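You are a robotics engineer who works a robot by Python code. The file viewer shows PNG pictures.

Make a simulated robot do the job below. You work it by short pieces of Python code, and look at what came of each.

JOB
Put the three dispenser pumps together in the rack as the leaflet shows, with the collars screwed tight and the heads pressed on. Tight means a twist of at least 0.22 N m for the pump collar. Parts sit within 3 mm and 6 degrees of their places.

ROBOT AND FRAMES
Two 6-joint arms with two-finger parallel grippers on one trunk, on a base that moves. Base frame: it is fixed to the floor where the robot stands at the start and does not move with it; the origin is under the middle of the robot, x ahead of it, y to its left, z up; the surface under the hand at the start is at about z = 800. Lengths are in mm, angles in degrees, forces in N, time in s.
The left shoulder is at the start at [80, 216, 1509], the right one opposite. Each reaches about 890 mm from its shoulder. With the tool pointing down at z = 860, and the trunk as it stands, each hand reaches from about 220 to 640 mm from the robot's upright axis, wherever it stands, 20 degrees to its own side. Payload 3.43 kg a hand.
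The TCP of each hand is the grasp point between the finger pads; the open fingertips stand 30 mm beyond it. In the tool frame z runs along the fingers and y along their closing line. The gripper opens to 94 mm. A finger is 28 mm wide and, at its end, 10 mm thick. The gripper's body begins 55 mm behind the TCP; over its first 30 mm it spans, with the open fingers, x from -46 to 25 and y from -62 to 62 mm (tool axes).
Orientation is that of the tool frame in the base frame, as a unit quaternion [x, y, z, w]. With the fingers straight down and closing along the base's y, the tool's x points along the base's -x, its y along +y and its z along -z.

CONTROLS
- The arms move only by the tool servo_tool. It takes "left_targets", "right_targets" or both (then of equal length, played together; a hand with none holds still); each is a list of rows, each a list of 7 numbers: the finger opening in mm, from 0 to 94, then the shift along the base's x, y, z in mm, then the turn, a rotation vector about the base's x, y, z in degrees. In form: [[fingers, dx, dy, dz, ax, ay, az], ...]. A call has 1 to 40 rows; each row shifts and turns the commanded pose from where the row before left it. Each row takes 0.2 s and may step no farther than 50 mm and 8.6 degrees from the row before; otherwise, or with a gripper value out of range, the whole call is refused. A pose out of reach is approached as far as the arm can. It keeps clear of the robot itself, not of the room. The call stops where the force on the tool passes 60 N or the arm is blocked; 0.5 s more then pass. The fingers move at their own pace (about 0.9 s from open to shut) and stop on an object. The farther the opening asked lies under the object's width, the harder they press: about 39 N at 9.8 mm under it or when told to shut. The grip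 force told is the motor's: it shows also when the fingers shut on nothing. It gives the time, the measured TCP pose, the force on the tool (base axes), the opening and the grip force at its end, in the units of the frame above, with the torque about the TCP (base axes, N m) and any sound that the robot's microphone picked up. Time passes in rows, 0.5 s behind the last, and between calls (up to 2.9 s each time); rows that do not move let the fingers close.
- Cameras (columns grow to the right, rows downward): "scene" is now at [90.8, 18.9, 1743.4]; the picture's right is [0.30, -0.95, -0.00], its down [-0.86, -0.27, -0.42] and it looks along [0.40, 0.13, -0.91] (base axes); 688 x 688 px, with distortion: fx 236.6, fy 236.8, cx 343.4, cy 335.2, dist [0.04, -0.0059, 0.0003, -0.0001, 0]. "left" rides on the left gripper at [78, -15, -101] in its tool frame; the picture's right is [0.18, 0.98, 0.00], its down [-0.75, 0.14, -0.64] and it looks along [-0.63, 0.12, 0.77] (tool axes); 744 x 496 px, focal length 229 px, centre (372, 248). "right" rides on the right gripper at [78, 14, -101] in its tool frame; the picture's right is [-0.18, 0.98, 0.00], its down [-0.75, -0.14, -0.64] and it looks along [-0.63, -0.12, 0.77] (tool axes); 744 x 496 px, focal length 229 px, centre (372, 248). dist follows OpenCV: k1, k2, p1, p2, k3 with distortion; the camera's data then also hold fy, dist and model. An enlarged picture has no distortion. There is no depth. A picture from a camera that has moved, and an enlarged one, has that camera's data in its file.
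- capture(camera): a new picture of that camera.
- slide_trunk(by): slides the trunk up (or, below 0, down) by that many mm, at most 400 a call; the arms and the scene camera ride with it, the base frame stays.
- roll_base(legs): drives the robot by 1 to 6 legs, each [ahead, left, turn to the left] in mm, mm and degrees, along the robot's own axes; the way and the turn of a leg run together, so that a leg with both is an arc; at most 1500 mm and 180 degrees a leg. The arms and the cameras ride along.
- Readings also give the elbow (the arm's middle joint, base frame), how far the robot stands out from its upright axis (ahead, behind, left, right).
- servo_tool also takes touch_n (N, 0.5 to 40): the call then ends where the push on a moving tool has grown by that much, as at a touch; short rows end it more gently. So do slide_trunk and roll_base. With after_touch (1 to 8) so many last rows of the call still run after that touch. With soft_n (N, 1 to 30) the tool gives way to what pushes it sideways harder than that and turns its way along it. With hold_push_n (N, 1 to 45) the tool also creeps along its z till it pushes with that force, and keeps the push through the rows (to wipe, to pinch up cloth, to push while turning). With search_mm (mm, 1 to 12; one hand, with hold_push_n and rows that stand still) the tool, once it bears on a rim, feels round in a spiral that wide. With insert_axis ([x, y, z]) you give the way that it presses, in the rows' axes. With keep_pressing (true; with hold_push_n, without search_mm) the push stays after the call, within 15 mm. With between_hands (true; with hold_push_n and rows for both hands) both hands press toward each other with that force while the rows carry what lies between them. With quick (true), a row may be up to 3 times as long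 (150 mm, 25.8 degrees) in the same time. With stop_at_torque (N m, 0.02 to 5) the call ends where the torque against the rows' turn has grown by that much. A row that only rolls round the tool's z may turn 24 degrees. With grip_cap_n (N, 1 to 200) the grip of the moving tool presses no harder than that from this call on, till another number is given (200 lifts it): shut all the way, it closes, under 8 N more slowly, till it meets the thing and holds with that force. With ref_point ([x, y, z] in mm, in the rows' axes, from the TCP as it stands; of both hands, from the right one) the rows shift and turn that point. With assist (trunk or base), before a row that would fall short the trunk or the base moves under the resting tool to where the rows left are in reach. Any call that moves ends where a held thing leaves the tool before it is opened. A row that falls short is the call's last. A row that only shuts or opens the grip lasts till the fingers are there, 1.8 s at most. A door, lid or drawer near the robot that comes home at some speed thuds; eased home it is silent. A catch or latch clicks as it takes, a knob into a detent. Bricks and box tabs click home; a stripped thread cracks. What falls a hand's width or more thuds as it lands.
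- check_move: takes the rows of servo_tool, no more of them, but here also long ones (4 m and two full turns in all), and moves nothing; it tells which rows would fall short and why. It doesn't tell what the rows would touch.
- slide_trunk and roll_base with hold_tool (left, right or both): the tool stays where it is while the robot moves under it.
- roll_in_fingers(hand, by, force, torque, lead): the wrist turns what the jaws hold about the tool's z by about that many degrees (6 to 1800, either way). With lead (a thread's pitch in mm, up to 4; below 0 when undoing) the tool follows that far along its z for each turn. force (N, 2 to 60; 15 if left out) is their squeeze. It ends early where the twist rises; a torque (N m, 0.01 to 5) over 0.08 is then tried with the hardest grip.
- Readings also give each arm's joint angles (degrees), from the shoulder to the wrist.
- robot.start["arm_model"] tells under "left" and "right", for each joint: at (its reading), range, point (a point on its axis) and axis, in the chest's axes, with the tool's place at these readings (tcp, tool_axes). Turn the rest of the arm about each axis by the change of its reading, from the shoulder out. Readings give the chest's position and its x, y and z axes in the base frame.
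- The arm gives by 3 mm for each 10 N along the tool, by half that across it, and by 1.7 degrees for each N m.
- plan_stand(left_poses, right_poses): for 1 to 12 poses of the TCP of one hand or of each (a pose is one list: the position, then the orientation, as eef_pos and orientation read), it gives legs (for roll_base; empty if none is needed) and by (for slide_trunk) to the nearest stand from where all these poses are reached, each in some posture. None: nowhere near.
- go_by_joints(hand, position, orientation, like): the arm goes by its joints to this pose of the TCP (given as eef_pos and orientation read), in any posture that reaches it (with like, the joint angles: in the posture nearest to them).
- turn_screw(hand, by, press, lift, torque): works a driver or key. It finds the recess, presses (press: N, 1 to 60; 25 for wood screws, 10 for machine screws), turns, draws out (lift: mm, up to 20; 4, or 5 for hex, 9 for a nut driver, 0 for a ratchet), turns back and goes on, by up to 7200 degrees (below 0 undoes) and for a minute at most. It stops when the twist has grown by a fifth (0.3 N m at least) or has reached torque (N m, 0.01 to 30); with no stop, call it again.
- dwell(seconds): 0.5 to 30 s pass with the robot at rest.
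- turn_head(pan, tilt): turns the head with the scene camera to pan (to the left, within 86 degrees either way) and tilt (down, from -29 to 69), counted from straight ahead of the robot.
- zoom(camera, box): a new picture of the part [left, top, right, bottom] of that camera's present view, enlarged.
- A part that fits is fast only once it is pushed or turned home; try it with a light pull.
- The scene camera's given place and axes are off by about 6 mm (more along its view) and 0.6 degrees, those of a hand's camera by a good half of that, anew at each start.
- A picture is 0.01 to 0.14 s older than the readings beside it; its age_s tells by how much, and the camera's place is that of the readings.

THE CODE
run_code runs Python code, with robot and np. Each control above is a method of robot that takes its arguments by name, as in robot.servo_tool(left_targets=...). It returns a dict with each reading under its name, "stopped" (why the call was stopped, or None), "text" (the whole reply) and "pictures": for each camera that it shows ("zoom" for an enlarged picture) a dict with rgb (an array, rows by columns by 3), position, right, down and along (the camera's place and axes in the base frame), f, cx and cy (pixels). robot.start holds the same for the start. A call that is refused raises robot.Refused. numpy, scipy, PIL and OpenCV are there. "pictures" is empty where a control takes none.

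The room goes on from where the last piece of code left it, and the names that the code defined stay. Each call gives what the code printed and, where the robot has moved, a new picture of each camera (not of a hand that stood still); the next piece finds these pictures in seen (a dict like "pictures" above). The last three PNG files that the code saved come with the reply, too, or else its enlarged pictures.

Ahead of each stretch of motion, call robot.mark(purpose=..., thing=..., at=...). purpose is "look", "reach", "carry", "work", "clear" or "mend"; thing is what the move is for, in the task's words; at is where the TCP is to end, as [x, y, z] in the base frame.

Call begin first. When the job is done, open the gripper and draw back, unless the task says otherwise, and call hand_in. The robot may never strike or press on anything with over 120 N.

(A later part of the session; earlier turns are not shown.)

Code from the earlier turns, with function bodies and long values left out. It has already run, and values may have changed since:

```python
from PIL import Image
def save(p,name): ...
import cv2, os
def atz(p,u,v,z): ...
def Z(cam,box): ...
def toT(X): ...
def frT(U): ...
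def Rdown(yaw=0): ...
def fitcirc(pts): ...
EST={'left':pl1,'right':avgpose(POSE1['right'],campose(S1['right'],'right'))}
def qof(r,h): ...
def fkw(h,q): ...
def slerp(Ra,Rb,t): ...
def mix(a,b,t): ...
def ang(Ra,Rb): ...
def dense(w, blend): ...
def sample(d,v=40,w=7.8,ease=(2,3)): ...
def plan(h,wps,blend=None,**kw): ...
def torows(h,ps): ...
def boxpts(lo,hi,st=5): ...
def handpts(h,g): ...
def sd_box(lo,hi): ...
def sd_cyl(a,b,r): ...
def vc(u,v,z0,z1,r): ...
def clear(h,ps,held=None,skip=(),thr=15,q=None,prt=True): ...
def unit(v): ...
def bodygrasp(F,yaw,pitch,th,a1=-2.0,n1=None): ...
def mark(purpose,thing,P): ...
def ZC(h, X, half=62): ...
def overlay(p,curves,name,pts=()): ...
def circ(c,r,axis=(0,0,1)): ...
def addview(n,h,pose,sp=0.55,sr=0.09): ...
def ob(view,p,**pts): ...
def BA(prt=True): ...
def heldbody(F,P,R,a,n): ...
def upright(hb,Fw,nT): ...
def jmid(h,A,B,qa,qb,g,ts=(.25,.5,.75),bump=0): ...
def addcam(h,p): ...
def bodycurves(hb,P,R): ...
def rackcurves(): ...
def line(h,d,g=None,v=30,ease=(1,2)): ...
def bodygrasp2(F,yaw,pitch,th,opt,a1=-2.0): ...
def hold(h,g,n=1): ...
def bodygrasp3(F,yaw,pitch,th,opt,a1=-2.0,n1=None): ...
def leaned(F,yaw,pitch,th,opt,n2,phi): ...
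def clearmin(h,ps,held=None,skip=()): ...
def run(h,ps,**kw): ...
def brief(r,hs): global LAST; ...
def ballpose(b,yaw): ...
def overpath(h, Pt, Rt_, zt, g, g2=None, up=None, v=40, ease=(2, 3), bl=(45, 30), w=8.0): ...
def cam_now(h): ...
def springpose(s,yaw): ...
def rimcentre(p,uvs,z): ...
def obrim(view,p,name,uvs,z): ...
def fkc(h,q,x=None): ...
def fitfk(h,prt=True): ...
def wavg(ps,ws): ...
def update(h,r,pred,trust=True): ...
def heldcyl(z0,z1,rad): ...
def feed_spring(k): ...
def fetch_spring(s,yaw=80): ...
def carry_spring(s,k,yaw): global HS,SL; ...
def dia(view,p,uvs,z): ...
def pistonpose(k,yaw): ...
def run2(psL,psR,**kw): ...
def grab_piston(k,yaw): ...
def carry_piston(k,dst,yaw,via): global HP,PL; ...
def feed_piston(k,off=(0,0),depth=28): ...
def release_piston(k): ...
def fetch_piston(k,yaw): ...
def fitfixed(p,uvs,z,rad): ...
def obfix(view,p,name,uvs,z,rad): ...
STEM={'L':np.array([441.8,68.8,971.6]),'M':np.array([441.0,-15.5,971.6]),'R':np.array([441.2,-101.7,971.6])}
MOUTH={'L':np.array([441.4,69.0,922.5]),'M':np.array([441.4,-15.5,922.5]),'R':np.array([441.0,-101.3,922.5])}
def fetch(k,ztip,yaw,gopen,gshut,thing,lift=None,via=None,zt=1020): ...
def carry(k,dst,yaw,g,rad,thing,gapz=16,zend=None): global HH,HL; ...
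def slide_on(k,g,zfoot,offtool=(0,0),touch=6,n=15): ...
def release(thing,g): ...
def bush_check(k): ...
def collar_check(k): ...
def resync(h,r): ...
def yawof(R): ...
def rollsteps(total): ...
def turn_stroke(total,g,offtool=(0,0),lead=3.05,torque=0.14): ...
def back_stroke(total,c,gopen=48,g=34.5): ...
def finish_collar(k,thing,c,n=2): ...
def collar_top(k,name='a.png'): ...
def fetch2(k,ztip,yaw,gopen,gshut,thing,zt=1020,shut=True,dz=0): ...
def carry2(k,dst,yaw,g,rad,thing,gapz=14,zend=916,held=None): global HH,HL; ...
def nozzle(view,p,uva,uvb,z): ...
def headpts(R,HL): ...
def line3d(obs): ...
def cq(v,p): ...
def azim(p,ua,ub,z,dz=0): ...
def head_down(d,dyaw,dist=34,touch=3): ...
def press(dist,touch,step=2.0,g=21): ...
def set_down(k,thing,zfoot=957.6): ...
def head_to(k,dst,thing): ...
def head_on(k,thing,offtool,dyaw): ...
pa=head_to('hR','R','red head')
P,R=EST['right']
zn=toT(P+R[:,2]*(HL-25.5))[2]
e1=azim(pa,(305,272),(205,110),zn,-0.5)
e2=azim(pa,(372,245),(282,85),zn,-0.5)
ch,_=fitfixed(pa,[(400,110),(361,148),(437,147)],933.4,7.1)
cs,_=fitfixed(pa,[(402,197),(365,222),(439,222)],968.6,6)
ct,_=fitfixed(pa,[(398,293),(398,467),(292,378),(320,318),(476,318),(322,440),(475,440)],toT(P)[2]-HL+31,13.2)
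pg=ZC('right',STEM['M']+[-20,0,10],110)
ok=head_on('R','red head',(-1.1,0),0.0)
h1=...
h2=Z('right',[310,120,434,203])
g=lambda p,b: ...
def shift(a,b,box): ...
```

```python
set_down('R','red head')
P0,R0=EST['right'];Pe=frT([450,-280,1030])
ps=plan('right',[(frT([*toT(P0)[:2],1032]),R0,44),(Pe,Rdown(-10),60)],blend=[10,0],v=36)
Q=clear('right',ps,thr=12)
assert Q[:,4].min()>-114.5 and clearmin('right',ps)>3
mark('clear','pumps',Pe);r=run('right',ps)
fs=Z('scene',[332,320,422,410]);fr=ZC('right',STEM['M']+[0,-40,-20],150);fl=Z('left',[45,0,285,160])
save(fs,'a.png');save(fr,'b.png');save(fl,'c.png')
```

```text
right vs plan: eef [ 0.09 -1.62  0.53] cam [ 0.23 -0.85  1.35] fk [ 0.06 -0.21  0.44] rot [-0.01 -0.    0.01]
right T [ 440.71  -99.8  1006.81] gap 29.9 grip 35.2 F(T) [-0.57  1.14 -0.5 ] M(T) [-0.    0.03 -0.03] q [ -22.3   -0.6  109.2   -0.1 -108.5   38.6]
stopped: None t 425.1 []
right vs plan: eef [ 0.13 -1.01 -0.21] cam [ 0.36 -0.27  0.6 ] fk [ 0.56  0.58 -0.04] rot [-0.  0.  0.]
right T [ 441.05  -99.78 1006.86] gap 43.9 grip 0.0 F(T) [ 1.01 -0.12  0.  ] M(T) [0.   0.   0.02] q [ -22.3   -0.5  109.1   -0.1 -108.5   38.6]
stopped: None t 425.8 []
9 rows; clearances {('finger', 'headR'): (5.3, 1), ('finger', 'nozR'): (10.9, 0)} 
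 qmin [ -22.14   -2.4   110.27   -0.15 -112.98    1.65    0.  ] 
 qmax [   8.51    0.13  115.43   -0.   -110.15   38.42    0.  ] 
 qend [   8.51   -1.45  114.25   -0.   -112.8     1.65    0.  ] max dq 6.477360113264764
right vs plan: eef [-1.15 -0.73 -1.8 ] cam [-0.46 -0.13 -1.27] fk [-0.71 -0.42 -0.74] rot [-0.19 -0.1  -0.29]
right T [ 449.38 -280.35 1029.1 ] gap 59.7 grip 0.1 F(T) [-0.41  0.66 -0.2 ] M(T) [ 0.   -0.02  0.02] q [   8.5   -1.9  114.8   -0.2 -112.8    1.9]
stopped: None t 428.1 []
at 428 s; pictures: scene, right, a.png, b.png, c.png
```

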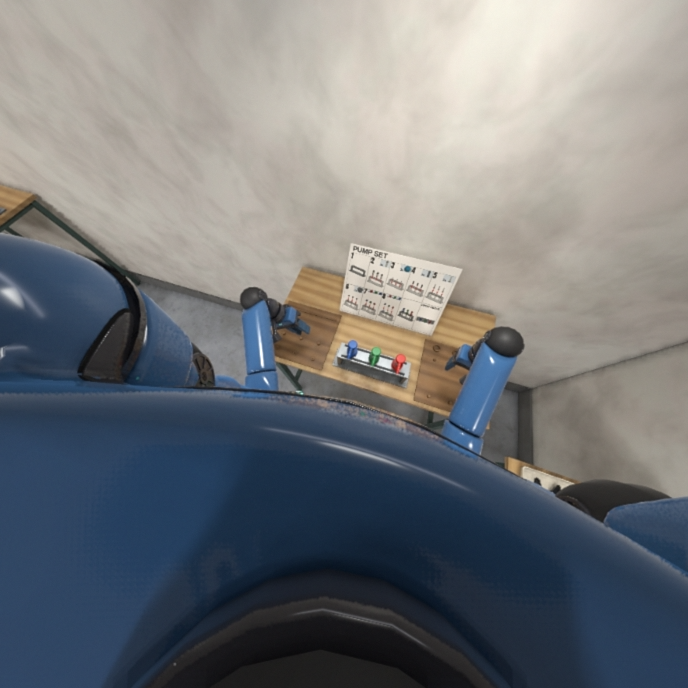

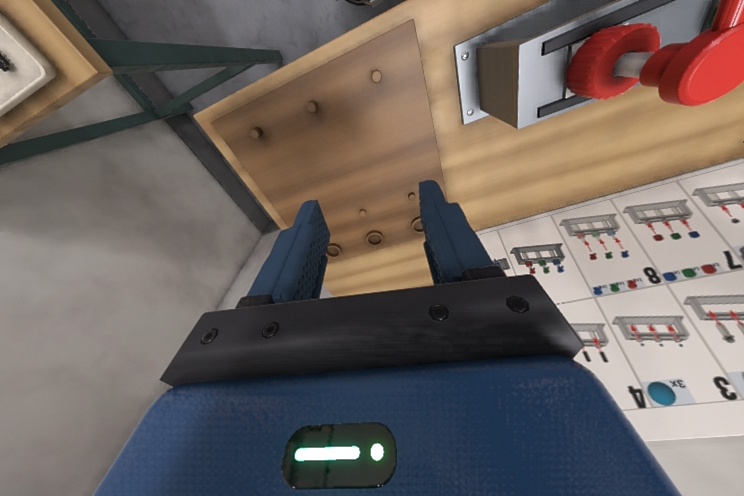

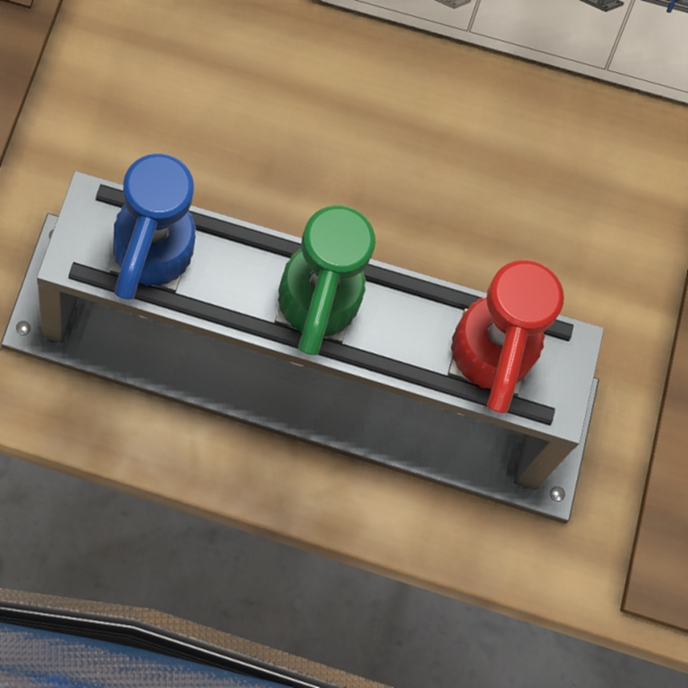

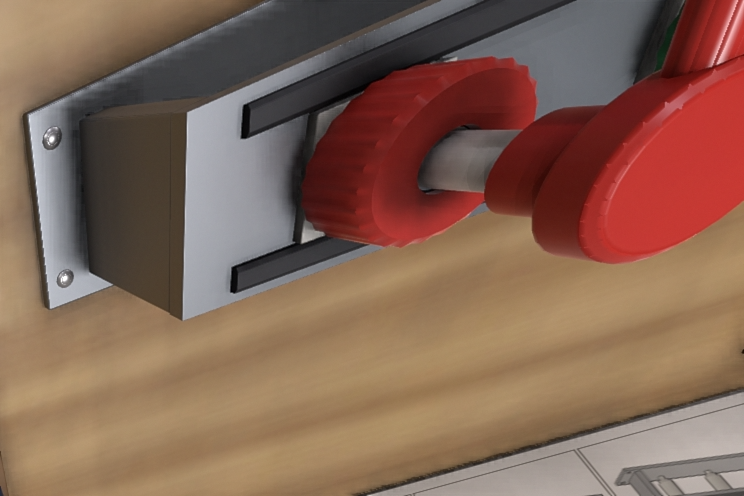

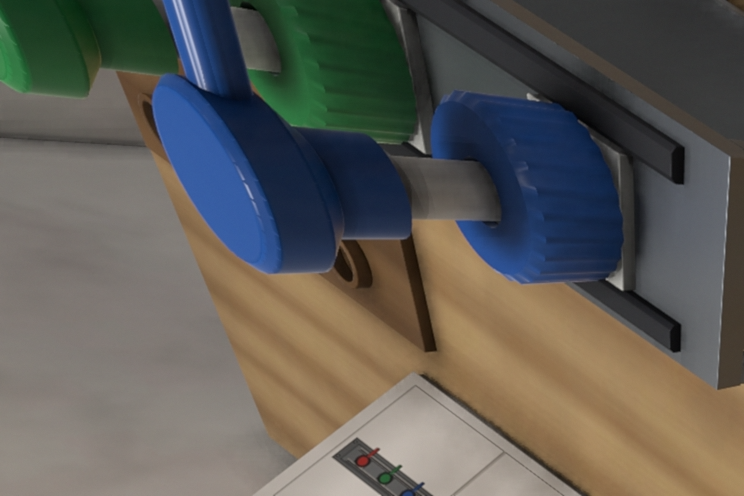

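```python
c=[toT(atz(fs,*uv,902)) for uv in[(76,172),(602,328),(579,443),(39,279)]];ctr=np.mean(c,0);print('rack',np.array(c),ctr)
for n,top,a,b in[('blue',(158,184),(145,222),(129,277)),('green',(339,237),(329,274),(313,333)),('red',(526,292),(517,330),(502,392))]:
    print(n,'head from rack middle',toT(atz(fs,*top,988.5))[:2]-ctr[:2],'nozzle',azim(fs,a,b,983,-0.5)[0])
pr_=ZC('right',MOUTH['R']+[0,-10,-10],70)
sq=np.array([[441+17*i,-101+17*j,z] for z in(902,907) for i,j in[(1,-1),(-1,-1)]])
overlay(pr_,[sq[:2],sq[2:],circ([441,-101,933.4],17.55)],'a.png')
```

```text
rack [[ 474.39  117.73  902.  ]
 [ 472.8  -150.57  902.  ]
 [ 413.3  -150.83  902.  ]
 [ 414.44  117.67  902.  ]] [443.73 -16.5  902.  ]
blue head from rack middle [ 0.8  85.36] nozzle 181.6
green head from rack middle [0.54 1.24] nozzle 180.2
red head from rack middle [  0.17 -83.39] nozzle 179.3
at 428 s; pictures: a.png
```

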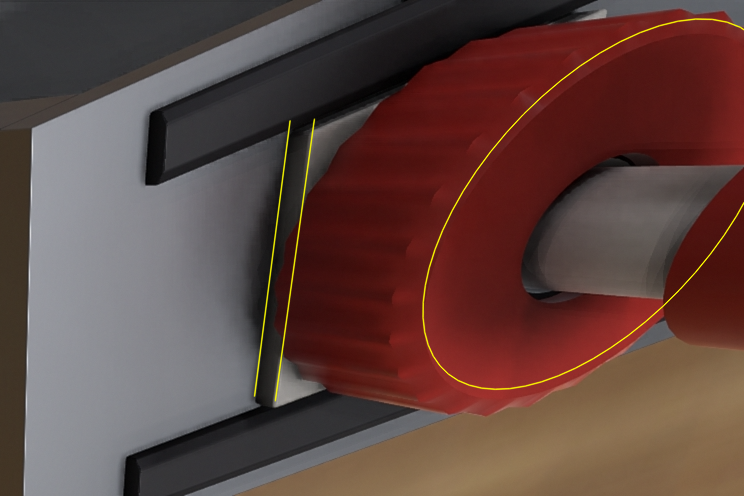

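Request:
hand_in()

```text
Handed in.
```

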